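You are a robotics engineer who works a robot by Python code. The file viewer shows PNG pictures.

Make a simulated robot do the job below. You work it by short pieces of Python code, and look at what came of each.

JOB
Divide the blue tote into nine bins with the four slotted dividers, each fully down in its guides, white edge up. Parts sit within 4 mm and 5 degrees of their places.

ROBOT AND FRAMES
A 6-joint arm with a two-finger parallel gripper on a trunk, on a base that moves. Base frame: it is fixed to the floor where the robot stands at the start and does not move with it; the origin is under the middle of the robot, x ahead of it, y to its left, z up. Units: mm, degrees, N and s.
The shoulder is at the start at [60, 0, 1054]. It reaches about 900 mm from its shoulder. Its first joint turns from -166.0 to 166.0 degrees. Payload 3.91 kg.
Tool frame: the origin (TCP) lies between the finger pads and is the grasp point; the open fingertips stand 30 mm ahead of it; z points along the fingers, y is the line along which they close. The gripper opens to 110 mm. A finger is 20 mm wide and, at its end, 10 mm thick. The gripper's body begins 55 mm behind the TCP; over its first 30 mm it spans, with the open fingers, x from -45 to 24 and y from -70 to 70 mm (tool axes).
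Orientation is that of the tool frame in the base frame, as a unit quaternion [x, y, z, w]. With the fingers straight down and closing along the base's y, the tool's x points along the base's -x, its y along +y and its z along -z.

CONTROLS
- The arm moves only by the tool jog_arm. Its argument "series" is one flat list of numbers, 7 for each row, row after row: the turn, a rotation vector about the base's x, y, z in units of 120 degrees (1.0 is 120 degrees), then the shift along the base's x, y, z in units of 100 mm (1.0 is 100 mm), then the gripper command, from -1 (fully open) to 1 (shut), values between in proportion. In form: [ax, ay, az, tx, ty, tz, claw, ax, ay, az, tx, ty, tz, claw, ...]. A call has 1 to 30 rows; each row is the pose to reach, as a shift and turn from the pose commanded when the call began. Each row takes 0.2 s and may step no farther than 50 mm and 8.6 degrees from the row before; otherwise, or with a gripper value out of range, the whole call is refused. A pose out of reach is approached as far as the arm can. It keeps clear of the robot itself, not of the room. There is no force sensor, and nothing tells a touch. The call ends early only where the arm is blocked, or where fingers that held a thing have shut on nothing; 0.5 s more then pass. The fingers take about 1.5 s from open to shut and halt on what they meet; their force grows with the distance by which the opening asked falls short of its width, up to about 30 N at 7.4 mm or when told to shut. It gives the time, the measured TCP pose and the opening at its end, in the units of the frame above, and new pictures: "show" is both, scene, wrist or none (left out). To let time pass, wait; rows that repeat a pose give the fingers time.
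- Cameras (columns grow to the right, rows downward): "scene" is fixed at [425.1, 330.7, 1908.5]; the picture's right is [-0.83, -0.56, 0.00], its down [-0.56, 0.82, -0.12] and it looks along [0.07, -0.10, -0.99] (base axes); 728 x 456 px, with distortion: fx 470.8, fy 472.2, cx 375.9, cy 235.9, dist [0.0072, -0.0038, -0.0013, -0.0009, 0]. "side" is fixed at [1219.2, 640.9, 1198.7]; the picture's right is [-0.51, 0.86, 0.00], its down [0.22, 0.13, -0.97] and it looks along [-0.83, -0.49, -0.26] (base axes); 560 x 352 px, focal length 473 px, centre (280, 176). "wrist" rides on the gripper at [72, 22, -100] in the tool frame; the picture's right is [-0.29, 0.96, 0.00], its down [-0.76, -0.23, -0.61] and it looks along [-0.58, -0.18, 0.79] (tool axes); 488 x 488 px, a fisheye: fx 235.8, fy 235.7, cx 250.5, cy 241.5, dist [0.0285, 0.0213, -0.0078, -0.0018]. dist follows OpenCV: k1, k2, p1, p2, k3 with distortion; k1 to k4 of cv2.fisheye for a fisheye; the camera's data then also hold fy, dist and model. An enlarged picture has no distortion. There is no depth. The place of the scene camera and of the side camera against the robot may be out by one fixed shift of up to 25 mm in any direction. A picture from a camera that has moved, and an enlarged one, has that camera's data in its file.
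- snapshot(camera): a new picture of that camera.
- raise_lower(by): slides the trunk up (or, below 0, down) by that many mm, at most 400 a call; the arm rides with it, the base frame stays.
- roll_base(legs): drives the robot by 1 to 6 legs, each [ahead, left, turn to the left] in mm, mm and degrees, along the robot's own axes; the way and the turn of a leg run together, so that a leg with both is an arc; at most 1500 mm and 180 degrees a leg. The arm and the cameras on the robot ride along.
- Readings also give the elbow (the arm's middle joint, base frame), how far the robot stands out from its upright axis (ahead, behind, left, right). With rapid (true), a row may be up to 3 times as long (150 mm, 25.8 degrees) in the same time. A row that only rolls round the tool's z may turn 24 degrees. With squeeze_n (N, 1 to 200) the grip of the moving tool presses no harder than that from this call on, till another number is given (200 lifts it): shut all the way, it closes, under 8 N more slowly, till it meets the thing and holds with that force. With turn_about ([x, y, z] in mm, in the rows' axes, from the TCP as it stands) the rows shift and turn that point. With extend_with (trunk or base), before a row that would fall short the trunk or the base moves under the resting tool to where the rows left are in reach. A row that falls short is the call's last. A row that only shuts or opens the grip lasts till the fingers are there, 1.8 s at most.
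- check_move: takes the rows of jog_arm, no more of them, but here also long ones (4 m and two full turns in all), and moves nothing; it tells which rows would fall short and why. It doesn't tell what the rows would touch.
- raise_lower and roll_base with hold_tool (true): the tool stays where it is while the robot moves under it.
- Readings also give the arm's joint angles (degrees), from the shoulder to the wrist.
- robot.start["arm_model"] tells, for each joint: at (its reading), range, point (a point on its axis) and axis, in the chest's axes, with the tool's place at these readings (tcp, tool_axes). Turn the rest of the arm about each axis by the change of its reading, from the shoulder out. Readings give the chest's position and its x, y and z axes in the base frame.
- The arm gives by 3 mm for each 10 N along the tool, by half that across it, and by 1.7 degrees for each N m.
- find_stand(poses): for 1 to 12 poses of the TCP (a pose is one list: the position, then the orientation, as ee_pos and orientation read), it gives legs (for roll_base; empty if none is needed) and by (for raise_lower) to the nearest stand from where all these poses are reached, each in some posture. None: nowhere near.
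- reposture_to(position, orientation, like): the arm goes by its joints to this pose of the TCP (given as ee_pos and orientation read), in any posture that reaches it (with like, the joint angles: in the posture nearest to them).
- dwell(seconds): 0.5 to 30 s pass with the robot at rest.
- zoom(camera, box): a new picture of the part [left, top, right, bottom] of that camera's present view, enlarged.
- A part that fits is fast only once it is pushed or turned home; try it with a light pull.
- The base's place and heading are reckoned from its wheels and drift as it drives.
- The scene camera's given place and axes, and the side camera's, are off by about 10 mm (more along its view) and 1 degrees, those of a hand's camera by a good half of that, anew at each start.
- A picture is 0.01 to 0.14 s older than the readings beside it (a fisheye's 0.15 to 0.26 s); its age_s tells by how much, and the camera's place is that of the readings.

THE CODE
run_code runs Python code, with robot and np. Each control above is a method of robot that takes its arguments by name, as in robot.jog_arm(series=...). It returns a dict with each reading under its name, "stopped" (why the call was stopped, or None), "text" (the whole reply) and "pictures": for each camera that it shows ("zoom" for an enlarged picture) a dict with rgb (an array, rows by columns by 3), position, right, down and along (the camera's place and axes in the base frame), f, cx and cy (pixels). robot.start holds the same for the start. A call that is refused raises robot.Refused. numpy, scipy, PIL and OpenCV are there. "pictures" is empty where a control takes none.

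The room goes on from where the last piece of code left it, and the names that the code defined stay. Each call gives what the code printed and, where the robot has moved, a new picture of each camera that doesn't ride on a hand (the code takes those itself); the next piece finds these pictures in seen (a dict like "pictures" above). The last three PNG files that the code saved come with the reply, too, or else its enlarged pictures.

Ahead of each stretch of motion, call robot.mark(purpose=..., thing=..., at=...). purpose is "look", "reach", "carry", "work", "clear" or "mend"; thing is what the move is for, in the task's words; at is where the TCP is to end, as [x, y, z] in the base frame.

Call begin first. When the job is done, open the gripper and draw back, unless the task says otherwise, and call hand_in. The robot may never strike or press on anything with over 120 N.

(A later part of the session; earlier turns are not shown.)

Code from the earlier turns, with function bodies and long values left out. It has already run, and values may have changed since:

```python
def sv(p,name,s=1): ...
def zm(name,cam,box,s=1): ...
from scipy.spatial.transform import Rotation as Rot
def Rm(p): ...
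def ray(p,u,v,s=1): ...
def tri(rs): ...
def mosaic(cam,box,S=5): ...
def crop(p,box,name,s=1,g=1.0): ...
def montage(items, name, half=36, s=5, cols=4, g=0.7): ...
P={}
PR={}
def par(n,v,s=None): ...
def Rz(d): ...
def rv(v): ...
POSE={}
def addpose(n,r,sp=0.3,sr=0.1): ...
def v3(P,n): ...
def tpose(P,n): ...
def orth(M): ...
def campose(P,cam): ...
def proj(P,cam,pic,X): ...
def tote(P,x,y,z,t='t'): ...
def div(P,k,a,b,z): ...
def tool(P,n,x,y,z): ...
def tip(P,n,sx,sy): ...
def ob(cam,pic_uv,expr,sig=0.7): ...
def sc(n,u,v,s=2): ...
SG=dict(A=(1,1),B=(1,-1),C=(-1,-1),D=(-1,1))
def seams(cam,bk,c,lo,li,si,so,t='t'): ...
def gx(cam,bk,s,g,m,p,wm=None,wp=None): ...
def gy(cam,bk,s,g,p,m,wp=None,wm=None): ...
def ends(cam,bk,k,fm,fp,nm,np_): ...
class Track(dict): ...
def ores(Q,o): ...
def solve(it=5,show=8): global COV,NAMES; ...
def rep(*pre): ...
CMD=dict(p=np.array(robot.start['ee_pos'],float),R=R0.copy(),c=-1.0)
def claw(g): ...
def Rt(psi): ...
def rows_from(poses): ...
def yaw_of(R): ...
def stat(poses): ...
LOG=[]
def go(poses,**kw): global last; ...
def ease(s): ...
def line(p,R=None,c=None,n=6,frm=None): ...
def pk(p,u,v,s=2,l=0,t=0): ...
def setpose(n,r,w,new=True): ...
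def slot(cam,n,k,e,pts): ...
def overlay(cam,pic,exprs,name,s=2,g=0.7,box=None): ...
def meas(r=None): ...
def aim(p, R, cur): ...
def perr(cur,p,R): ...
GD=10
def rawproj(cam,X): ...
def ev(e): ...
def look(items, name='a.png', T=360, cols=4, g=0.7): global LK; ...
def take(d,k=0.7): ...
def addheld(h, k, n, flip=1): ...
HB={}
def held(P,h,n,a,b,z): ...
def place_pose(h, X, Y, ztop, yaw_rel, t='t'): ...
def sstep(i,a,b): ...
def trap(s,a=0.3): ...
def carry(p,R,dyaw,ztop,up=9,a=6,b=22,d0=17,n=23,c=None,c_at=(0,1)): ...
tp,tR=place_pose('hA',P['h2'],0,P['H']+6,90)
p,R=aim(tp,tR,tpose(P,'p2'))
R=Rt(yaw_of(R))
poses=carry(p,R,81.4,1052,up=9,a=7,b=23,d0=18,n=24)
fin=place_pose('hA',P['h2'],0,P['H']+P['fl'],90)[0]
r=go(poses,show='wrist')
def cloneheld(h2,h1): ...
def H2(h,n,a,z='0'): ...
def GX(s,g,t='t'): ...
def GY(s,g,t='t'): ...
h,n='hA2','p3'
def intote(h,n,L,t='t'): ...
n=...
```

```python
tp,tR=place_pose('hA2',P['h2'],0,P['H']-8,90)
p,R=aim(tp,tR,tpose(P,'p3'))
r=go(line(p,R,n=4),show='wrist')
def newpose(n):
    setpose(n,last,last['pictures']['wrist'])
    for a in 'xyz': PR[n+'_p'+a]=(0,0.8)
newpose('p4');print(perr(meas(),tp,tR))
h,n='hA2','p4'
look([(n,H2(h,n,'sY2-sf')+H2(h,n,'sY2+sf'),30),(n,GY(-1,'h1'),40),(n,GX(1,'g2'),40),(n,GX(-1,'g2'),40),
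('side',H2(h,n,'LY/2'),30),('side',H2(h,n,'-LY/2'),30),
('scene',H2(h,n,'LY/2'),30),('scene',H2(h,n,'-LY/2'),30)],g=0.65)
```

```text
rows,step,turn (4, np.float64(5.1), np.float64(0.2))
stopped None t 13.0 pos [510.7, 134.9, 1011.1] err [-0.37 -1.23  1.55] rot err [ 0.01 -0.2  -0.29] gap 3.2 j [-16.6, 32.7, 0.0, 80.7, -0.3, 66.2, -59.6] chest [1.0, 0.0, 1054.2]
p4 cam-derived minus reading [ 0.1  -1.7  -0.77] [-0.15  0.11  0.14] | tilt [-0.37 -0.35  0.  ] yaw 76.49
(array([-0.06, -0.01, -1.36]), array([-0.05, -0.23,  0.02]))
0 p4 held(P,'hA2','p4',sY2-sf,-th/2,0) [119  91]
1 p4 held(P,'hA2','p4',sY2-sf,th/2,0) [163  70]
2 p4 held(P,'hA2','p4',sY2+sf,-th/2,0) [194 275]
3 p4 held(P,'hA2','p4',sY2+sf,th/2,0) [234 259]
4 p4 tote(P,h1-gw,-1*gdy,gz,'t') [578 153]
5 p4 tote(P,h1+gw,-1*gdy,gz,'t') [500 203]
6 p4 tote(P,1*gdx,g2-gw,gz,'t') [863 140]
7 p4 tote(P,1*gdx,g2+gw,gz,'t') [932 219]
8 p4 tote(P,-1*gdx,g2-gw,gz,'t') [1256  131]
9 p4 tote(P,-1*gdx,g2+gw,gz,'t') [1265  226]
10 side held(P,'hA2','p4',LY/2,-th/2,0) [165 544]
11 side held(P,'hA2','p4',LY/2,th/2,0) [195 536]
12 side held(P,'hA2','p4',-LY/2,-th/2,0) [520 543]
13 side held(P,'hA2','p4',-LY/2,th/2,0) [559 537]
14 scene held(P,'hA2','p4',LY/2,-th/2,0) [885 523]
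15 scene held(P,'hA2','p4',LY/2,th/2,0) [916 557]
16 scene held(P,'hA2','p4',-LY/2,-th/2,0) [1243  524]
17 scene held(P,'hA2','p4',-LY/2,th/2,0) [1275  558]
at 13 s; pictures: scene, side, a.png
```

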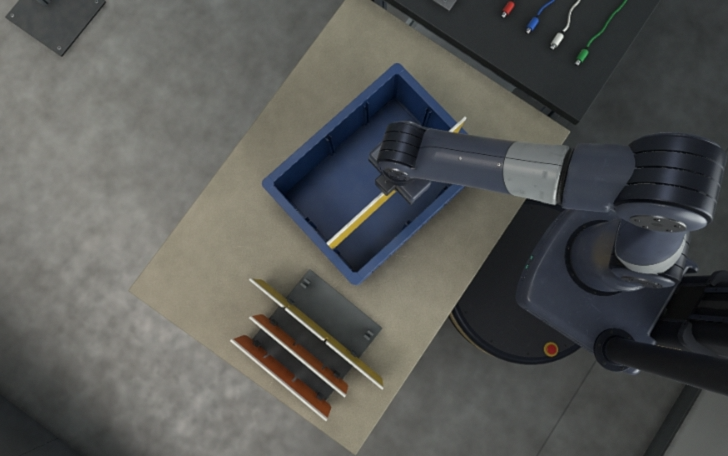

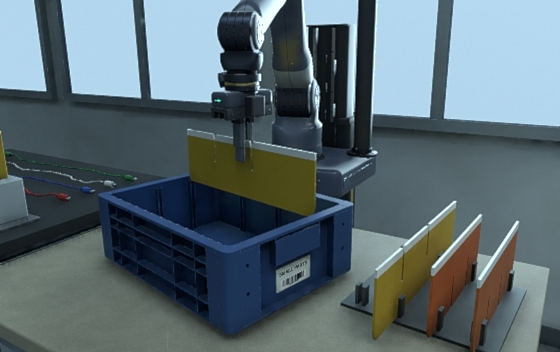

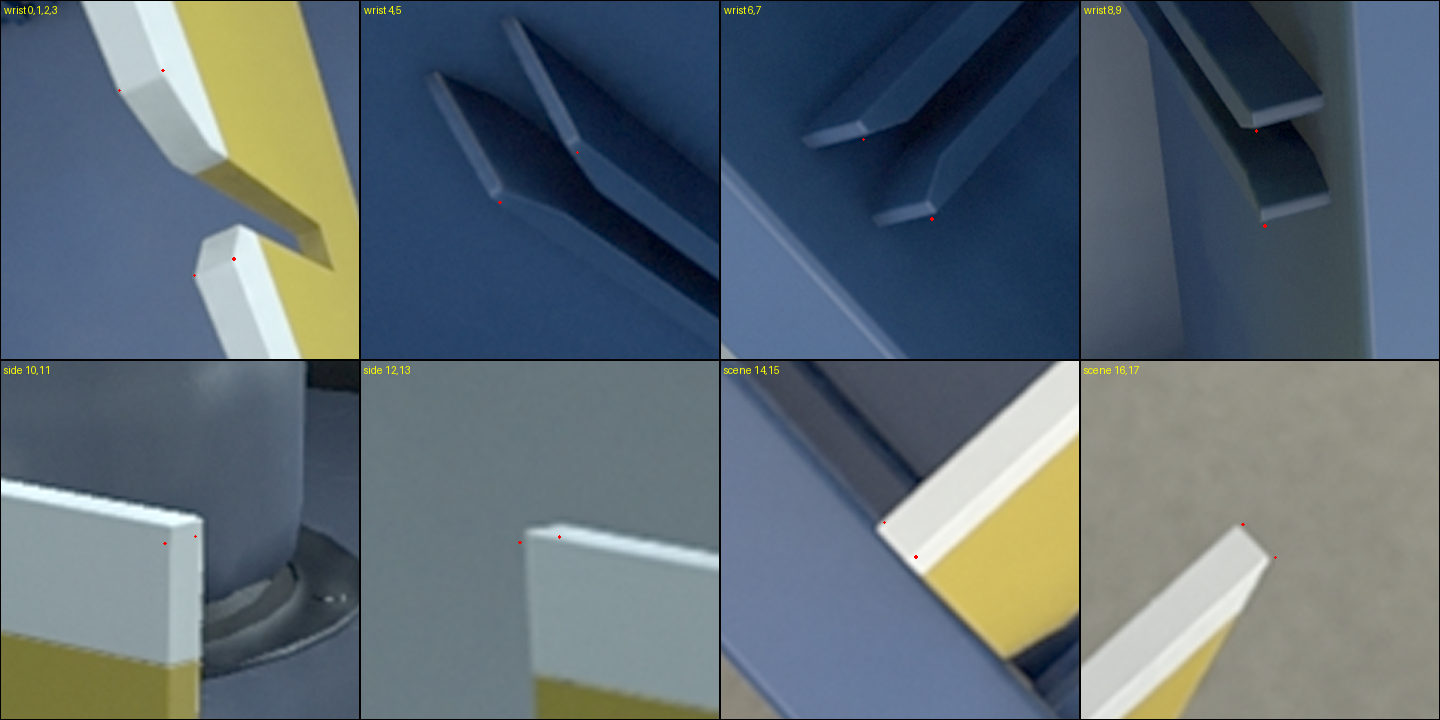

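```python
take({0:(119,92),1:(163,71),2:(194,276),3:(234,259),4:(578,143),5:(499,193),6:(862,127),7:(932,206),8:(1253,121),9:(1262,215),10:(171,527),11:(202,519),12:(526,531),13:(565,524),14:(876,526),15:(908,560),16:(1238,526),17:(1271,560)})
solve(5,2);intote('hA2','p4',P['LY'])
tp,tR=place_pose('hA2',P['h2'],0,P['H']-8,90);e=perr(tpose(P,'p4'),tp,tR);print(e)
if np.abs(e[0][:2]).max()<1.2 and np.abs(e[1]).max()<0.4:
    tp,tR=place_pose('hA2',P['h2'],0,P['H']+P['fl']-1.5,90)
    p,R=aim(tp,tR,tpose(P,'p4'))
    R=rv(0.5*Rot.from_matrix(R@CMD['R'].T).as_rotvec(degrees=True))@CMD['R']
    def slide(p,R,n=13):
        p0,Ra=CMD['p'],CMD['R'];w=Rot.from_matrix(R@Ra.T).as_rotvec(degrees=True);out=[]
        for i in range(1,n+1):
            k=min(1,i/2);q=p0+(p-p0)*k;q[2]=p0[2]+(p[2]-p0[2])*ease(i/n);out.append((q,rv(w*k)@Ra,CMD['c']))
        return out
    r=go(slide(p,R),show='wrist');newpose('p5');print(perr(meas(),tp,tR))
    cloneheld('hA3','hA2');h,n='hA3','p5'
    look([(n,H2(h,n,'sY2-sf')+H2(h,n,'sY2+sf'),30),(n,GX(-1,'g1'),40),(n,GX(1,'g1'),40),(n,GX(-1,'g2'),40),
    ('side',H2(h,n,'sY1+sf'),30),('side',H2(h,n,'-LY/2')+GY(-1,'h2'),40),
    ('scene',H2(h,n,'LY/2')+GY(1,'h2'),40),('scene',H2(h,n,'-LY/2')+GY(-1,'h2'),40)],g=0.65)
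```

```text
rms 0.74 261
   158 side tip(P,'p1',1,-1) [1.6 1.3]
   159 side tip(P,'p1',-1,1) [1.8 0.6]
top+ [-57.98 180.16 103.97]  top- [ -57.88 -178.65  103.42]  bot+ [-57.56 180.33  -7.82]  bot- [ -57.46 -178.48   -8.37]  
(array([ 0.14,  0.76, -0.09]), array([ 0.03, -0.23,  0.01]))
rows,step,turn (13, np.float64(14.2), np.float64(0.1))
stopped None t 15.9 pos [510.3, 132.1, 894.4] err [-0.62 -3.27  2.26] rot err [ 0.07  0.01 -0.03] gap 3.2 j [-16.5, 43.6, 0.0, 86.3, -0.3, 50.0, -59.8] chest [1.1, 0.0, 1054.2]
p5 cam-derived minus reading [ 0.71  0.4  -0.32] [-0.18  0.02 -0.13] | tilt [-0.36 -0.12  0.  ] yaw 76.48
(array([ 0.22, -0.48,  0.18]), array([-0.02,  0.  , -0.  ]))
0 p5 held(P,'hA3','p5',sY2-sf,-th/2,0) [119  91]
1 p5 held(P,'hA3','p5',sY2-sf,th/2,0) [163  70]
2 p5 held(P,'hA3','p5',sY2+sf,-th/2,0) [194 275]
3 p5 held(P,'hA3','p5',sY2+sf,th/2,0) [234 259]
4 p5 tote(P,-1*gdx,g1-gw,gz,'t') [550  88]
5 p5 tote(P,-1*gdx,g1+gw,gz,'t') [532 258]
6 p5 tote(P,1*gdx,g1-gw,gz,'t') [814 133]
7 p5 tote(P,1*gdx,g1+gw,gz,'t') [975 223]
8 p5 tote(P,-1*gdx,g2-gw,gz,'t') [1265  143]
9 p5 tote(P,-1*gdx,g2+gw,gz,'t') [1257  215]
10 side held(P,'hA3','p5',sY1+sf,-th/2,0) [163 545]
11 side held(P,'hA3','p5',sY1+sf,th/2,0) [197 535]
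12 side held(P,'hA3','p5',-LY/2,-th/2,0) [507 554]
13 side held(P,'hA3','p5',-LY/2,th/2,0) [536 547]
14 side tote(P,h2-gw,-1*gdy,gz,'t') [601 519]
15 side tote(P,h2+gw,-1*gdy,gz,'t') [516 540]
16 scene held(P,'hA3','p5',LY/2,-th/2,0) [869 546]
17 scene held(P,'hA3','p5',LY/2,th/2,0) [892 572]
18 scene tote(P,h2-gw,1*gdy,gz,'t') [955 558]
19 scene tote(P,h2+gw,1*gdy,gz,'t') [886 484]
20 scene held(P,'hA3','p5',-LY/2,-th/2,0) [1266  512]
21 scene held(P,'hA3','p5',-LY/2,th/2,0) [1290  537]
22 scene tote(P,h2-gw,-1*gdy,gz,'t') [1276  594]
23 scene tote(P,h2+gw,-1*gdy,gz,'t') [1205  521]
at 16 s; pictures: scene, side, a.png
```

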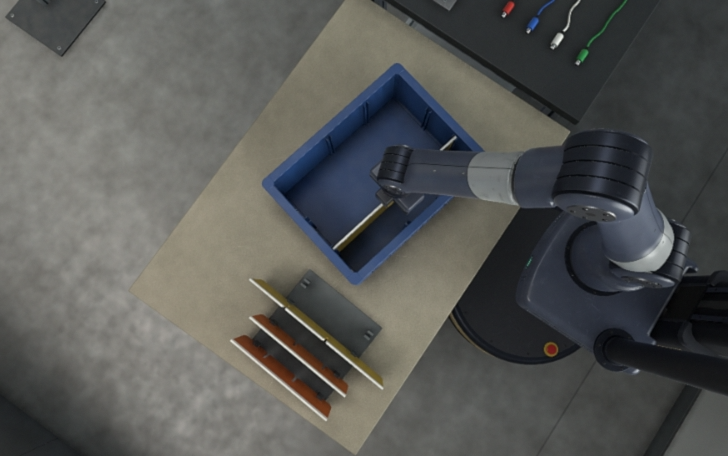

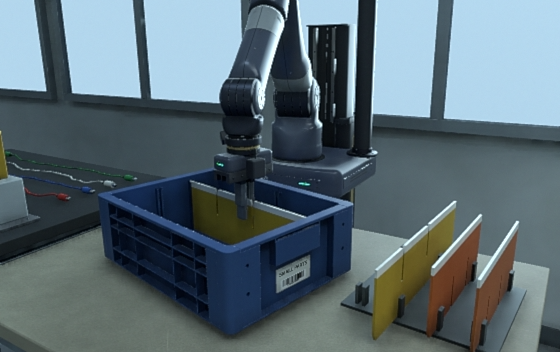

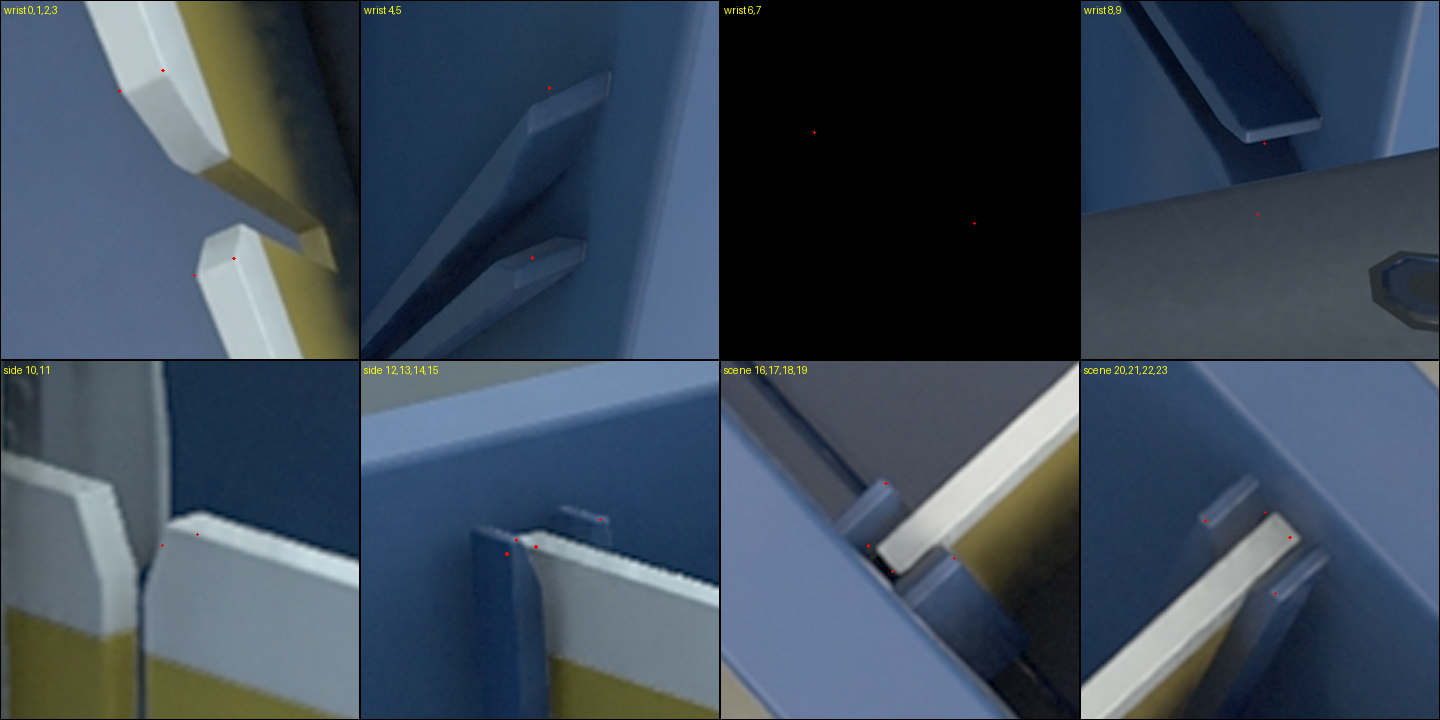

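```python
take({0:(122,94),1:(166,73),2:(197,276),3:(237,260),4:(532,113),5:(516,270),8:(1247,136),10:(167,522),11:(202,512),13:(541,532),16:(877,550),17:(900,575),20:(1276,513),21:(1300,538)})
solve(5,3);intote('hA3','p5',P['LY']);rep('fl','H','hA3','hA2');print('vision-cmd',perr(tpose(P,'p5'),CMD['p'],CMD['R']),perr(tpose(P,'p4'),LOG[-2][0],LOG[-2][1]))
h,n='hA3','p5'
look([('side',["tote(P,h2+th/2,-160,fl)","tote(P,h2+th/2,-135,fl)"],70),(n,["tote(P,h2-th/2,-60,fl)","tote(P,h2-th/2,-30,fl)"],60)],T=600,cols=2,g=0.55)
```

```text
rms 0.73 275
   158 side tip(P,'p1',1,-1) [1.6 1.3]
   159 side tip(P,'p1',-1,1) [1.8 0.6]
   21 side tote(P,1*ix,-1*ly,0,'t') [-1.1 -0.9]
top+ [-58.61 178.78 -11.74]  top- [ -58.52 -180.25  -12.1 ]  bot+ [ -58.62  178.89 -123.6 ]  bot- [ -58.53 -180.14 -123.95]  
fl=-124.11±0.27  H=111.85±0.19  hA2_px=0.83±0.13  hA2_rx=-0.20±0.09  hA2_py=-0.03±0.11  hA2_ry=-0.31±0.05  hA2_pz=-9.99±0.21  hA2_rz=0.16±0.08  hA3_px=0.71±0.14  hA3_rx=-0.20±0.25  hA3_py=0.12±0.15  hA3_ry=-0.37±0.10  hA3_pz=-9.93±0.23  hA3_rz=0.14±0.09
vision-cmd (array([-0.66, -3.12,  3.33]), array([-0.1 ,  0.03, -0.15])) (array([ 0.07, -2.42,  1.54]), array([-0.08, -0.09, -0.14]))
0 side tote(P,h2+th/2,-160,fl) [237 272]
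1 side tote(P,h2+th/2,-135,fl) [365 328]
2 p5 tote(P,h2-th/2,-60,fl) [849 126]
3 p5 tote(P,h2-th/2,-30,fl) [946 455]
at 16 s; pictures: a.png
```

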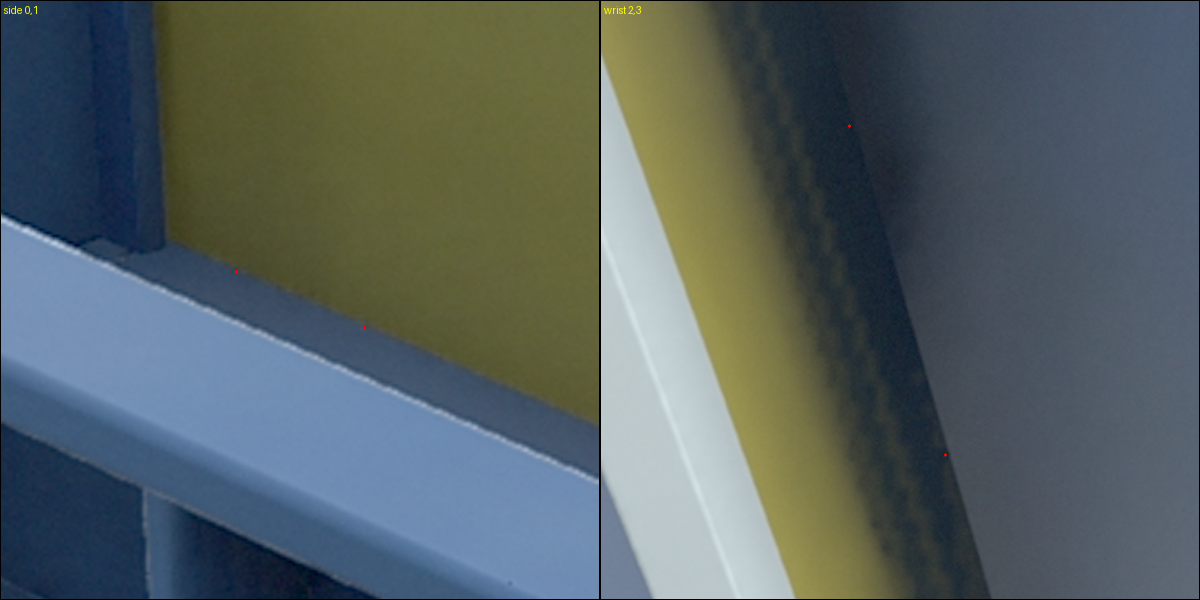

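```python
OFF=np.array([0.3,-2.7,0.8])
def clear(thing,z=968,gap=34):
    p=CMD['p'].copy();p[2]=z
    robot.mark(purpose='clear',thing=thing,at=[float(x) for x in p+OFF])
    c=claw(gap);return go([(CMD['p'],CMD['R'],c)]+line(p,n=5,frm=(CMD['p'],CMD['R'],c)))
def reach(k,thing,dyaw,**kw):
    gp=np.array([P[k+'x'],P[k+'y'],P['dz']-GD]);gR=Rt(P[k+'yaw'])
    poses=carry(gp-OFF,Rt(P[k+'yaw']-0.22),dyaw,**kw)
    for q,Rq,c in poses: print(q.round(0),round(yaw_of(Rq),1),end='; ')
    t=robot.check_move(series=rows_from(poses))['text'];print(t);assert t.startswith('every')
    robot.mark(purpose='reach',thing=thing,at=[float(x) for x in gp])
    r=go(poses,show='wrist');e=perr(meas(),gp,gR);print(e)
    if np.abs(e[0]).max()<2.2 and np.abs(e[1]).max()<0.7:
        r=go([(CMD['p'],CMD['R'],1.0)],show='wrist');print(perr(meas(),gp,gR))
    return r
clear('first long (yellow) divider')
r=reach('Y2','second long (yellow) divider',-81.7,ztop=980,up=5,a=0,b=15,d0=12,n=21)
newpose('p6');addheld('hB','Y2','p6');h,n='hB','p6'
look([(n,H2(h,n,'-sY1-sf')+H2(h,n,'-sY1+sf'),30),('side',["tool(P,'p6',sx,sy2,sz)","tool(P,'p6',sx,sy1,sz)"],40),('side',H2(h,n,'LY/2'),30),('side',H2(h,n,'LY/2-ch','-H'),30),
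('scene',H2(h,n,'LY/2'),30),('scene',H2(h,n,'-LY/2'),30),(n,["div(P,'O1',sO2-sw,-th/2,sOz)","div(P,'O1',sO2+sw,-th/2,sOz)"],40),(n,["tote(P,-ox,ly,0)"],40)],g=0.8)
```

```text
rows,step,turn (6, np.float64(23.4), np.float64(0.0))
stopped None t 18.0 pos [511.1, 133.0, 968.7] err [ 0.18 -2.37  0.7 ] rot err [ 0.07  0.01 -0.03] gap 34.1 j [-16.5, 36.3, 0.0, 83.1, -0.3, 60.5, -59.8] chest [1.0, 0.0, 1054.2]
[511. 137. 969.] 76.3; [510. 145. 972.] 74.3; [509. 164. 976.] 69.8; [507. 192. 979.] 62.9; [504. 224. 980.] 55.2; [502. 256. 980.] 47.4; [499. 289. 980.] 39.6; [497. 321. 980.] 31.8; [494. 353. 980.] 24.0; [492. 386. 980.] 16.1; [489. 418. 980.] 8.4; [487. 446. 980.] 1.6; [486. 465. 977.] -3.0; [485. 473. 969.] -5.0; [485. 474. 957.] -5.3; [485. 474. 942.] -5.3; [485. 474. 925.] -5.3; [485. 474. 910.] -5.3; [485. 474. 898.] -5.3; [485. 474. 890.] -5.3; [485. 474. 887.] -5.3; every row is in reach
rows,step,turn (21, np.float64(32.4), np.float64(7.8))
stopped None t 22.5 pos [483.8, 472.3, 887.4] err [-1.03 -2.01  0.46] rot err [-0.12 -0.11  0.04] gap 34.1 j [-48.1, 66.8, 0.0, 41.1, -0.1, 72.0, 53.3] chest [1.9, 1.7, 1054.3]
(array([-1.45,  0.9 , -0.44]), array([-0.12, -0.03, -0.1 ]))
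rows,step,turn (1, np.float64(0.0), np.float64(0.0))
stopped None t 23.3 pos [484.2, 471.8, 887.4] err [-0.63 -2.51  0.46] rot err [-0.11  0.01  0.04] gap 3.5 j [-48.1, 66.8, 0.0, 41.0, -0.1, 72.1, 53.2] chest [1.8, 1.7, 1054.3]
(array([-1.04,  0.4 , -0.58]), array([-0.18,  0.02, -0.1 ]))
p6 cam-derived minus reading [-0.11  0.21 -0.24] [-0.07  0.02  0.08] | tilt [-0.18  0.02  0.  ] yaw -5.2
[ -1.07  -0.34 -10.58] [-0.18 -0.01 -0.1 ]
0 p6 held(P,'hB','p6',-sY1-sf,-th/2,0) [133 126]
1 p6 held(P,'hB','p6',-sY1-sf,th/2,0) [179 114]
2 p6 held(P,'hB','p6',-sY1+sf,-th/2,0) [181 241]
3 p6 held(P,'hB','p6',-sY1+sf,th/2,0) [224 230]
4 side tool(P,'p6',sx,sy2,sz) [446 162]
5 side tool(P,'p6',sx,sy1,sz) [634 198]
6 side held(P,'hB','p6',LY/2,-th/2,0) [878 173]
7 side held(P,'hB','p6',LY/2,th/2,0) [921 186]
8 side held(P,'hB','p6',LY/2-ch,-th/2,-H) [1238  171]
9 side held(P,'hB','p6',LY/2-ch,th/2,-H) [1281  188]
10 scene held(P,'hB','p6',LY/2,-th/2,0) [198 521]
11 scene held(P,'hB','p6',LY/2,th/2,0) [167 557]
12 scene held(P,'hB','p6',-LY/2,-th/2,0) [555 518]
13 scene held(P,'hB','p6',-LY/2,th/2,0) [525 556]
14 p6 div(P,'O1',sO2-sw,-th/2,sOz) [899 512]
15 p6 div(P,'O1',sO2+sw,-th/2,sOz) [902 566]
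16 p6 tote(P,-ox,ly,0) [1258  541]
at 23 s; pictures: scene, side, a.png
```

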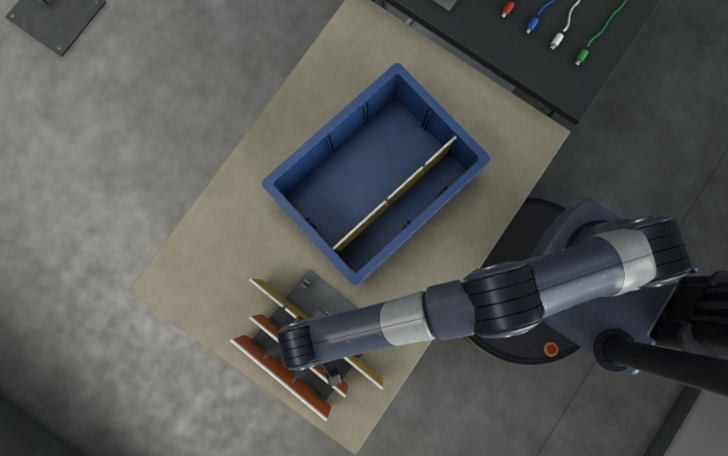

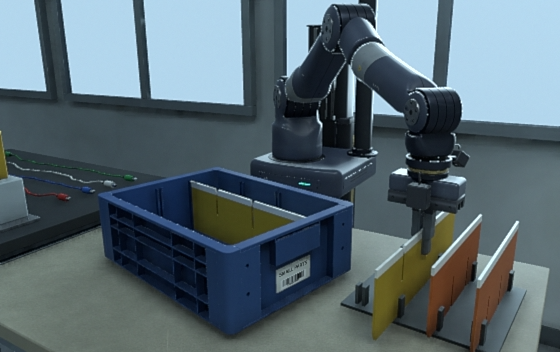

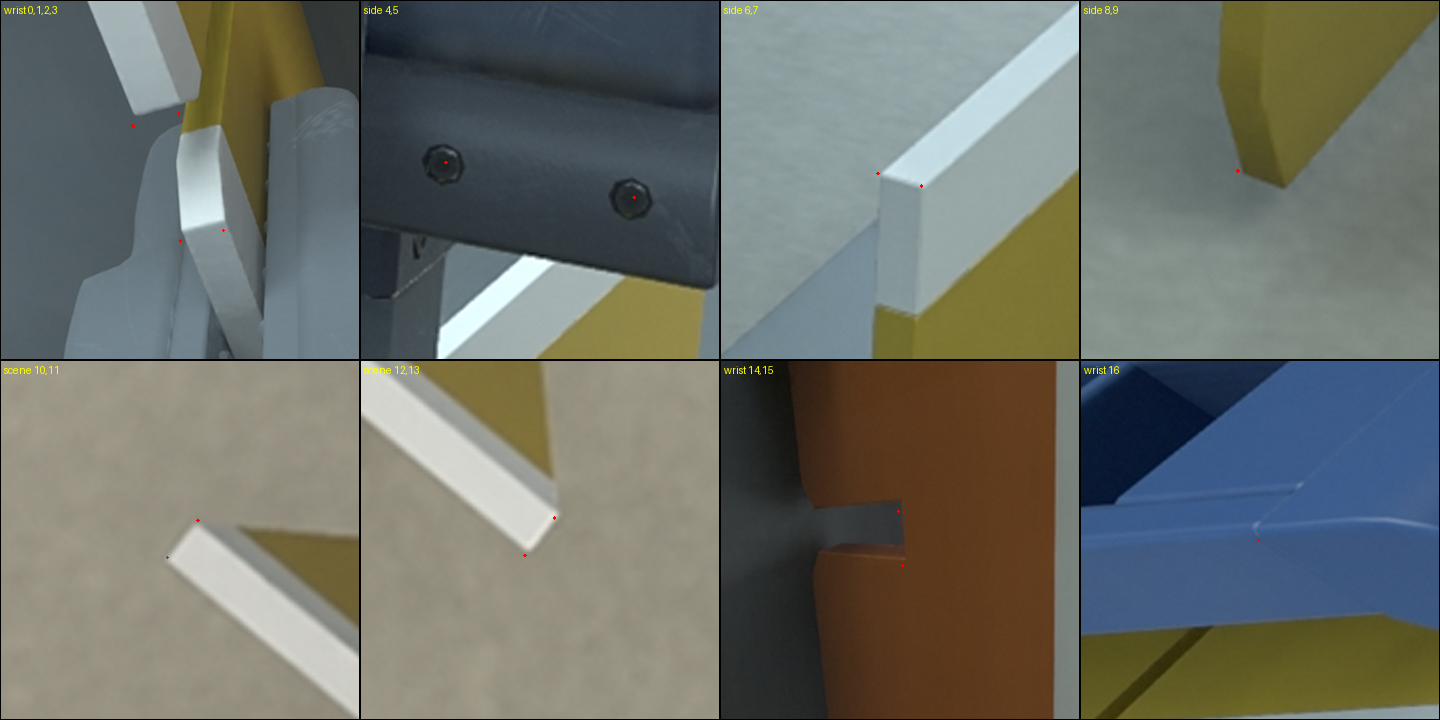

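```python
take({0:(135,115),1:(182,103),2:(182,232),3:(226,221),4:(443,163),5:(630,198),6:(881,175),7:(924,187),8:(1242,172),9:(1285,188),10:(198,522),11:(168,558),12:(559,515),13:(529,553),14:(902,501),15:(906,558)})
solve(5,2);rep('hB','p6')
tp,tR=place_pose('hB',P['h1'],0,P['H']+4,-90)
p,R=aim(tp,tR,tpose(P,'p6'));R=Rt(yaw_of(R))
poses=carry(p,R,-98.6,1052,up=9,a=7,b=25,d0=20,n=26)
t=robot.check_move(series=rows_from(poses))['text'];print(t);assert t.startswith('every')
fin=place_pose('hB',P['h1'],0,P['H']+P['fl'],-90)[0]
robot.mark(purpose='carry',thing='second long (yellow) divider',at=[float(x) for x in fin])
r=go(poses,show='wrist');newpose('p7');print(perr(meas(),tp,tR))
def newtote(u,t):
    par(u+'x',P[t+'x'],3);par(u+'y',P[t+'y'],3);par(u+'yaw',P[t+'yaw'],1)
def CN(c,t):
    a,b=SG[c];return [f"tote(P,{a}*ix,{b}*ly,0,'{t}')",f"tote(P,{a}*lx,{b}*iy,0,'{t}')"]
newtote('u','t');cloneheld('hB2','hB');h,n='hB2','p7'
look([(n,H2(h,n,'-sY1-sf')+H2(h,n,'-sY1+sf'),30),(n,GX(1,'g2','u'),40),(n,GX(-1,'g2','u'),40),(n,GX(1,'g1','u'),40),
('side',H2(h,n,'LY/2'),30),('side',H2(h,n,'-LY/2'),30),('side',H2(h,n,'-LY/2+ch','-H'),30),('side',H2(h,n,'LY/2-ch','-H')[1:],30),
('scene',H2(h,n,'LY/2'),30),('scene',H2(h,n,'-LY/2'),30),('scene',CN('A','u'),40),('scene',CN('B','u'),40)],g=0.65)
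```

```text
rms 0.72 291
   158 side tip(P,'p1',1,-1) [1.6 1.3]
   159 side tip(P,'p1',-1,1) [1.8 0.6]
p6_px=0.47±0.38  p6_rx=-0.03±0.07  p6_py=-0.34±0.37  p6_ry=-0.01±0.07  p6_pz=0.06±0.35  p6_rz=0.03±0.07  hB_px=-0.36±0.16  hB_py=0.32±0.11  hB_pz=-10.36±0.28  hB_rx=-0.08±0.10  hB_ry=-0.01±0.10  hB_rz=-0.05±0.10
every row is in reach
rows,step,turn (26, np.float64(29.7), np.float64(7.8))
stopped None t 28.8 pos [590.4, 113.3, 1023.7] err [-0.07 -2.62  1.19] rot err [0.09 0.07 0.06] gap 3.4 j [-12.0, 42.5, 0.0, 62.0, 0.1, 75.6, 115.7] chest [0.8, 0.0, 1053.9]
p7 cam-derived minus reading [ 1.48 -0.6   1.04] [ 0.   -0.01  0.18] | tilt [0.09 0.06 0.  ] yaw -103.62
(array([ 1.68, -0.58,  1.94]), array([ 0.07, -0.01,  0.09]))
0 p7 held(P,'hB2','p7',-sY1-sf,-th/2,0) [133 126]
1 p7 held(P,'hB2','p7',-sY1-sf,th/2,0) [179 113]
2 p7 held(P,'hB2','p7',-sY1+sf,-th/2,0) [181 241]
3 p7 held(P,'hB2','p7',-sY1+sf,th/2,0) [224 231]
4 p7 tote(P,1*gdx,g2-gw,gz,'u') [541 235]
5 p7 tote(P,1*gdx,g2+gw,gz,'u') [541 120]
6 p7 tote(P,-1*gdx,g2-gw,gz,'u') [932 225]
7 p7 tote(P,-1*gdx,g2+gw,gz,'u') [863 132]
8 p7 tote(P,1*gdx,g1-gw,gz,'u') [1262  221]
9 p7 tote(P,1*gdx,g1+gw,gz,'u') [1261  137]
10 side held(P,'hB2','p7',LY/2,-th/2,0) [202 538]
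11 side held(P,'hB2','p7',LY/2,th/2,0) [160 543]
12 side held(P,'hB2','p7',-LY/2,-th/2,0) [556 536]
13 side held(P,'hB2','p7',-LY/2,th/2,0) [524 544]
14 side held(P,'hB2','p7',-LY/2+ch,-th/2,-H) [917 534]
15 side held(P,'hB2','p7',-LY/2+ch,th/2,-H) [883 546]
16 side held(P,'hB2','p7',LY/2-ch,th/2,-H) [1261  540]
17 scene held(P,'hB2','p7',LY/2,-th/2,0) [195 920]
18 scene held(P,'hB2','p7',LY/2,th/2,0) [162 887]
19 scene held(P,'hB2','p7',-LY/2,-th/2,0) [557 918]
20 scene held(P,'hB2','p7',-LY/2,th/2,0) [526 884]
21 scene tote(P,1*ix,1*ly,0,'u') [905 861]
22 scene tote(P,1*lx,1*iy,0,'u') [899 941]
23 scene tote(P,1*ix,-1*ly,0,'u') [1219  902]
24 scene tote(P,1*lx,-1*iy,0,'u') [1300  904]
at 29 s; pictures: scene, side, a.png
```

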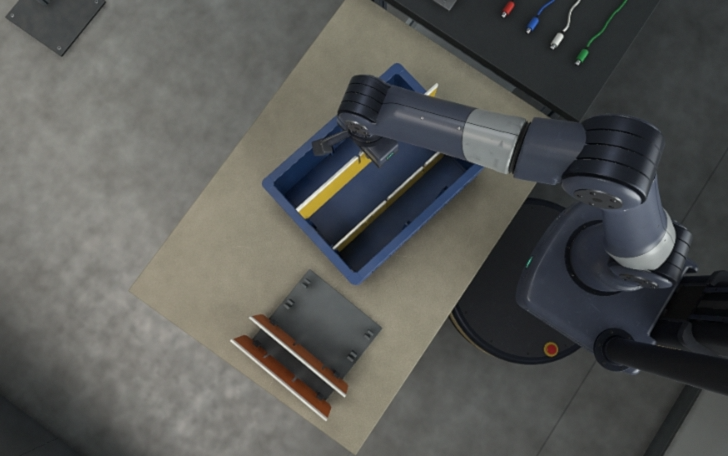

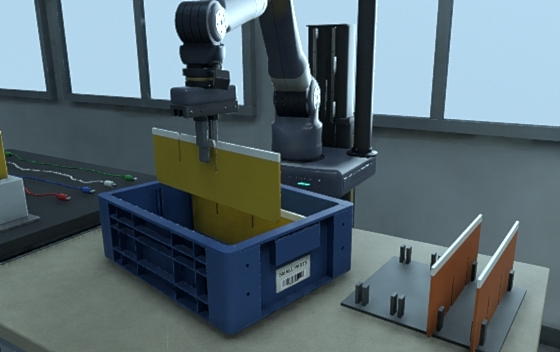

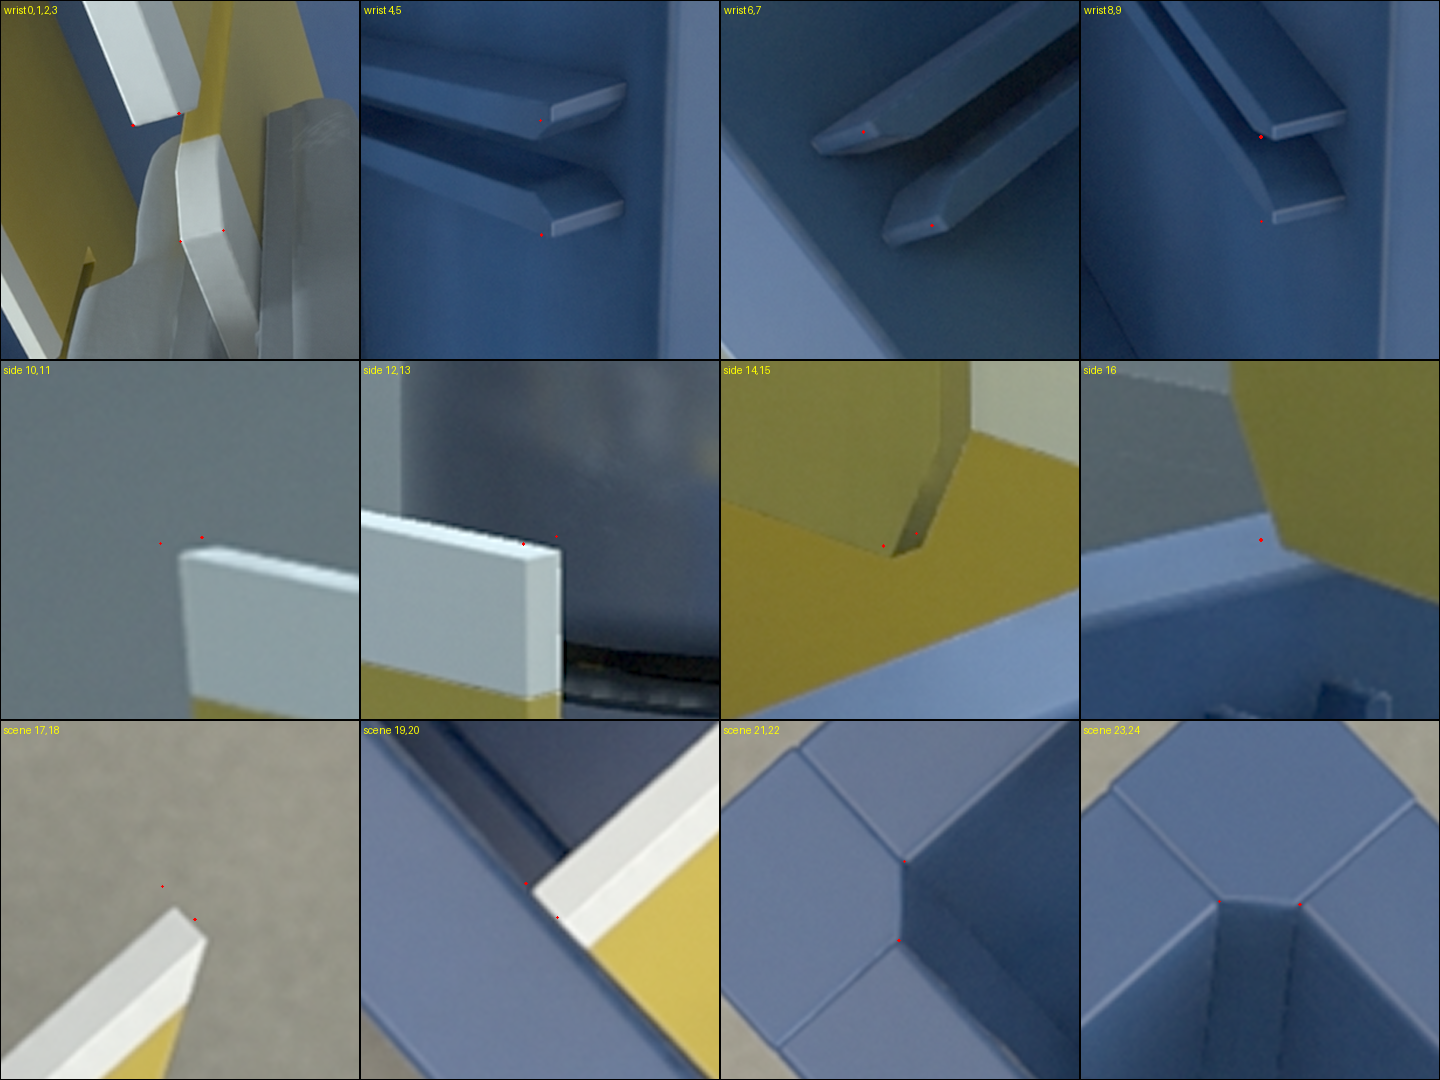

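```python
take({0:(134,126),1:(180,114),2:(181,241),3:(224,231),4:(553,230),5:(552,114),6:(942,224),7:(875,131),8:(1275,217),9:(1274,132),10:(220,547),11:(179,553),12:(560,551),13:(527,559),14:(922,545),15:(891,557),16:(1282,547),17:(208,940),18:(175,907),19:(563,924),20:(532,890),21:(904,861),22:(899,942),23:(1219,902),24:(1301,903)})
solve(5,2);rep('u','tx','ty','hB2');intote('hB2','p7',P['LY'],'u')
tp,tR=place_pose('hB2',P['h1'],0,P['H']+4,-90,'u');e=perr(tpose(P,'p7'),tp,tR);print(e,'vision-cmd',perr(tpose(P,'p7'),CMD['p'],CMD['R']))
def seat(h,n,X,Y,yr,t,over=2.0):
    global r
    tp,tR=place_pose(h,X,Y,P['H']+P['fl']-over,yr,t)
    p,R=aim(tp,tR,tpose(P,n))
    w=Rot.from_matrix(R@CMD['R'].T).as_rotvec(degrees=True)*[0.6,0.6,1]
    r=go(slide(p,rv(w)@CMD['R'],15),show='wrist');print(perr(meas(),tp,tR))
if np.abs(e[0][:2]).max()<1.3 and np.abs(e[1]).max()<0.4:
    seat('hB2','p7',P['h1'],0,-90,'u');newpose('p8')
    cloneheld('hB3','hB2');h,n='hB3','p8'
    def SE(X,Y,along,z='fl+H',t='u'): return [f"tote(P,{X}+{s}*th/2,{Y},{z},'{t}')" if along=='y' else f"tote(P,{X},{Y}+{s}*th/2,{z},'{t}')" for s in (-1,1)]
    look([(n,H2(h,n,'-sY1-sf')+H2(h,n,'-sY1+sf'),30),('side',SE('h1','-LY/2','y'),30),('side',SE('h1','g1+sf','y'),30),('side',SE('h1','130','y'),30),
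    ('scene',SE('h1','LY/2','y'),40),('scene',SE('h1','-LY/2','y'),40),('scene',SE('h2','LY/2','y'),40),('side',SE('h2','130','y'),30)],g=0.65)
```

```text
rms 0.71 316
   158 side tip(P,'p1',1,-1) [1.6 1.4]
   159 side tip(P,'p1',-1,1) [1.8 0.7]
tx=567.25±0.34  ty=118.46±0.36  tyaw=-13.65±0.06  ux=567.29±0.36  uy=118.51±0.38  uyaw=-13.64±0.07  hB2_px=-0.54±0.16  hB2_rx=0.01±0.10  hB2_py=0.20±0.12  hB2_ry=0.02±0.07  hB2_pz=-9.92±0.21  hB2_rz=0.05±0.08
top+ [  24.35 -179.92  116.65]  top- [ 25.1  179.37 116.83]  bot+ [  24.03 -179.86    4.73]  bot- [ 24.78 179.42   4.91]  
(array([ 0.55, -0.41,  0.82]), array([ 0.07,  0.15, -0.12])) vision-cmd (array([ 0.69, -2.93,  1.82]), array([0.05, 0.14, 0.16]))
rows,step,turn (15, np.float64(13.7), np.float64(0.1))
stopped None t 32.0 pos [590.5, 113.9, 894.2] err [ 0.58 -2.44  2.73] rot err [0.13 0.16 0.1 ] gap 3.4 j [-12.0, 52.4, 0.0, 68.9, 0.1, 58.8, 115.7] chest [0.4, -0.1, 1054.1]
(array([-1.19,  1.87,  3.33]), array([ 0.1 ,  0.18, -0.02]))
p8 cam-derived minus reading [-1.08  1.37  2.42] [-0.01  0.1   0.04] | tilt [0.08 0.17 0.  ] yaw -103.6
0 p8 held(P,'hB3','p8',-sY1-sf,-th/2,0) [133 126]
1 p8 held(P,'hB3','p8',-sY1-sf,th/2,0) [179 113]
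2 p8 held(P,'hB3','p8',-sY1+sf,-th/2,0) [181 241]
3 p8 held(P,'hB3','p8',-sY1+sf,th/2,0) [224 231]
4 side tote(P,h1+-1*th/2,-LY/2,fl+H,'u') [561 175]
5 side tote(P,h1+1*th/2,-LY/2,fl+H,'u') [519 185]
6 side tote(P,h1+-1*th/2,g1+sf,fl+H,'u') [920 175]
7 side tote(P,h1+1*th/2,g1+sf,fl+H,'u') [880 185]
8 side tote(P,h1+-1*th/2,130,fl+H,'u') [1277  174]
9 side tote(P,h1+1*th/2,130,fl+H,'u') [1243  186]
10 scene tote(P,h1+-1*th/2,LY/2,fl+H,'u') [192 553]
11 scene tote(P,h1+1*th/2,LY/2,fl+H,'u') [169 527]
12 scene tote(P,h1+-1*th/2,-LY/2,fl+H,'u') [552 554]
13 scene tote(P,h1+1*th/2,-LY/2,fl+H,'u') [527 529]
14 scene tote(P,h2+-1*th/2,LY/2,fl+H,'u') [912 553]
15 scene tote(P,h2+1*th/2,LY/2,fl+H,'u') [889 527]
16 side tote(P,h2+-1*th/2,130,fl+H,'u') [1276  534]
17 side tote(P,h2+1*th/2,130,fl+H,'u') [1244  546]
at 32 s; pictures: scene, side, a.png
```

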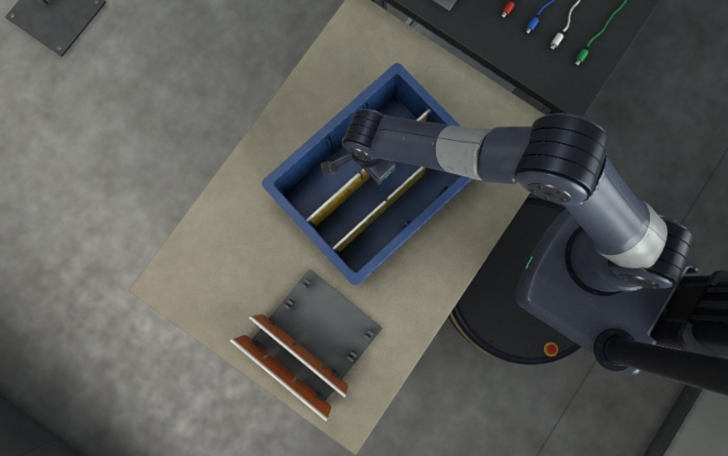

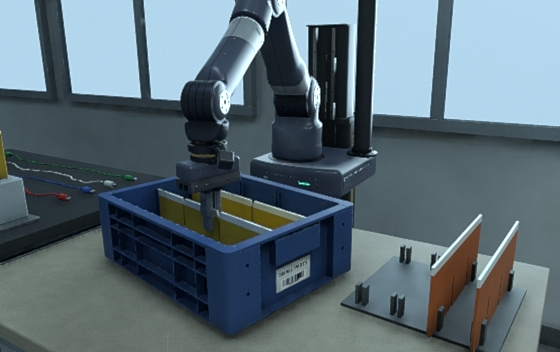

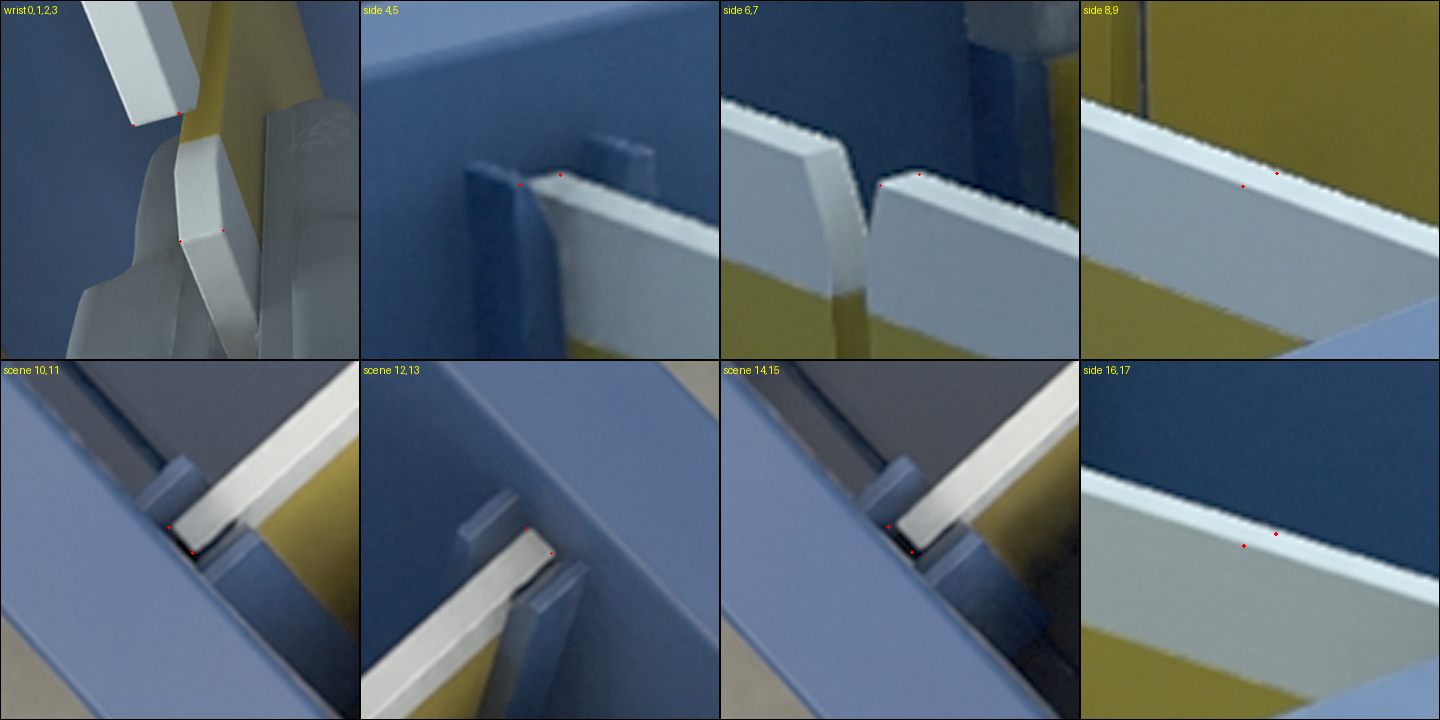

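```python
r=clear('second long (yellow) divider')
def ps(p,psi): return [float(x) for x in p]+[float(x) for x in Rot.from_matrix(Rt(psi)).as_quat()]
A1=[ps([P['O1x'],P['O1y'],z],-5.1) for z in (888,1052)];A2=[ps([P['O2x'],P['O2y'],z],-5.1) for z in (888,1052)]
T1=[ps(tote(P,0,P['g1'],z),-13.6) for z in (-22,130)];T2=[ps(tote(P,0,P['g2'],z),166.4) for z in (-22,130)]
print(robot.find_stand(poses=A1)['text']);print(robot.find_stand(poses=A2)['text']);print(robot.find_stand(poses=A1+A2+T1+T2)['text'])
print(tote(P,0,P['g1'],0),tote(P,0,P['g2'],0));rep('O1','O2','sO','h1','h2','LO','gwx')
print(r['text'])
```

```text
rows,step,turn (6, np.float64(23.6), np.float64(0.0))
stopped None t 34.3 pos [591.0, 113.6, 970.8] err [ 1.08 -2.74  2.8 ] rot err [0.06 0.25 0.1 ] gap 34.1 j [-12.0, 46.0, 0.0, 65.8, 0.1, 68.3, 115.7] chest [0.8, 0.0, 1053.9]
legs: [[75.0, 150.0, 0.0]]
by: 0.0
legs: [[75.0, 225.0, 0.0]]
by: 0.0
legs: [[150.0, 150.0, 0.0]]
by: 0.0
[547.18262367  35.81073263 917.50318261] [573.14692027 142.76136437 917.50318261]
h1=24.07±0.11  h2=-57.92±0.14  gwx=129.48±0.24  LO=257.23±0.33  sO1=23.91±0.16  sO2=-57.93±0.15  sOz=-55.54±0.18  O1x=490.31±0.39  O1y=531.57±0.41  O1yaw=-5.07±0.07  O1lean=0.01±0.07  O2x=495.57±0.44  O2y=591.42±0.46  O2yaw=-5.06±0.07  O2lean=0.01±0.17
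t: 34.3
ee_pos: [591.0, 113.6, 970.8]
orientation: [0.786, 0.618, -0.001, -0.001]
finger_gap: 34.1
joint angles: [-12.0, 46.0, 0.0, 65.8, 0.1, 68.3, 115.7]
elbow: [295.5, 50.8, 1331.9]
joints allow a turn about the tool's z of: [50.0, -280.0]
trunk travel left (down, up): [-494.0, 96.0]
robot x, y, heading: [0.5, 1.5, -0.0]
stands out: [653.0, 296.0, 296.0, 296.0]
chest position: [0.8, 0.0, 1053.9]
chest axes: [[1.0, 0.0, -0.001], [0.0, 1.0, -0.0007], [0.001, 0.0007, 1.0]]
at 34 s; pictures: scene, side
```

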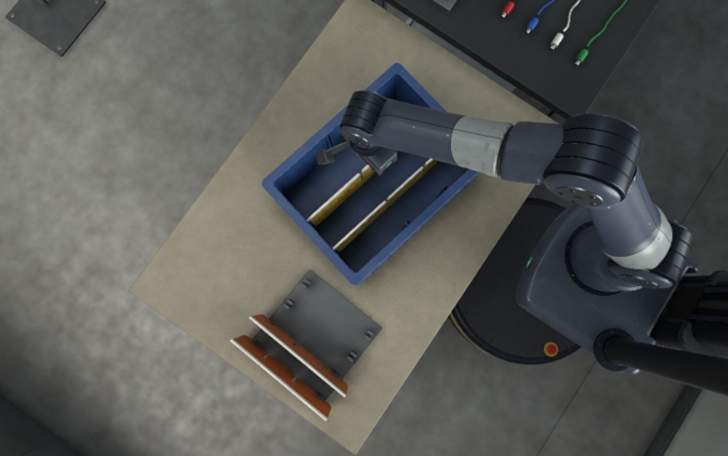

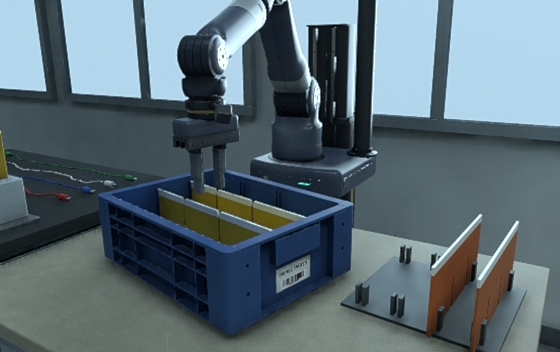

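```python
gp=np.array([P['O1x'],P['O1y'],P['dz']-GD]);gR=Rt(P['O1yaw'])
robot.mark(purpose='reach',thing='first short (orange) divider',at=[float(x) for x in gp])
r0=r
r=robot.roll_base(legs=[[0,125,0]]);print(r['text'])
b0=np.array(r0['robot x, y, heading']);b1=np.array(r['robot x, y, heading']);dh=b1[2]-b0[2]
CMD['p']=np.r_[b1[:2],0]+Rz(dh)@(CMD['p']-np.r_[b0[:2],0]);CMD['R']=Rz(dh)@CMD['R']
print('reading-cmd',np.array(r['ee_pos'])-CMD['p'])
assert r['stopped'] is None and np.abs(np.array(r['ee_pos'])-CMD['p']).max()<6
hp=gp.copy();hp[2]=P['dz']+42
poses=carry(hp-OFF,Rt(P['O1yaw']+0.15),P['O1yaw']-yaw_of(CMD['R']),ztop=978,up=5,a=0,b=17,d0=12,n=18)
t=robot.check_move(series=rows_from(poses))['text'];print(t);assert t.startswith('every')
r=go(poses,show='wrist')
def newpose(n,sp=0.8,sy=0.08):
    pc,Rc=meas();addpose(n,last,sp,0.08)
    POSE[n]['p']=DR@(0.5*pc+0.5*np.array(last['ee_pos']))+DP;POSE[n]['R']=DR@Rc;PR[n+'_rz']=(0,sy)
DR=np.eye(3);DP=np.zeros(3)
newpose('p9',5,0.6);n='p9'
look([(n,["div(P,'O1',-LO/2,-th/2,0)","div(P,'O1',-LO/2,th/2,0)"],40),(n,["div(P,'O2',-LO/2,-th/2,0)","div(P,'O2',-LO/2,th/2,0)"],40),(n,["div(P,'O2',-sO1-sw,-th/2,sOz)","div(P,'O2',-sO1+sw,-th/2,sOz)"],40),(n,CN('D','u'),50),
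('side',["tool(P,'p9',sx,sy2,sz)","tool(P,'p9',sx,sy1,sz)"],40),('side',["tool(P,'p9',sx,-sy1,sz)"],40),('side',["tip(P,'p9',-1,-1)"],40),('side',["tip(P,'p9',-1,1)"],40)],g=0.7)
```

```text
t: 35.8
ee_pos: [590.6, 243.7, 970.2]
orientation: [0.786, 0.618, -0.001, -0.001]
finger_gap: 34.1
joint angles: [-12.0, 46.1, 0.0, 65.8, 0.0, 68.3, 115.7]
elbow: [294.6, 177.6, 1329.2]
trunk travel left (down, up): [-494.0, 96.0]
robot x, y, heading: [-1.4, 128.1, 0.2]
stands out: [653.0, 296.0, 296.0, 296.0]
chest position: [1.3, 129.9, 1054.6]
chest axes: [[1.0, 0.0005, -0.001], [-0.0005, 1.0, -0.0008], [0.001, 0.0008, 1.0]]
reading-cmd [ 2.98051228 -1.29198919  2.2       ]
every row is in reach
rows,step,turn (18, np.float64(25.7), np.float64(8.3))
stopped None t 40.0 pos [491.8, 532.0, 941.5] err [ 1.79 -2.27  2.39] rot err [-0.1   0.23 -0.35] gap 34.1 j [-42.9, 55.5, 0.0, 53.5, 0.0, 71.1, 48.3] chest [0.0, 129.5, 1053.4]
0 p9 div(P,'O1',-LO/2,-th/2,0) [164 188]
1 p9 div(P,'O1',-LO/2,th/2,0) [195 170]
2 p9 div(P,'O2',-LO/2,-th/2,0) [522 189]
3 p9 div(P,'O2',-LO/2,th/2,0) [558 168]
4 p9 div(P,'O2',-sO1-sw,-th/2,sOz) [898 155]
5 p9 div(P,'O2',-sO1+sw,-th/2,sOz) [903 203]
6 p9 tote(P,-1*ix,1*ly,0,'u') [1219  167]
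7 p9 tote(P,-1*lx,1*iy,0,'u') [1297  193]
8 side tool(P,'p9',sx,sy2,sz) [ 82 525]
9 side tool(P,'p9',sx,sy1,sz) [280 555]
10 side tool(P,'p9',sx,-sy1,sz) [540 540]
11 side tip(P,'p9',-1,-1) [900 540]
12 side tip(P,'p9',-1,1) [1260  540]
at 40 s; pictures: scene, side, a.png
```

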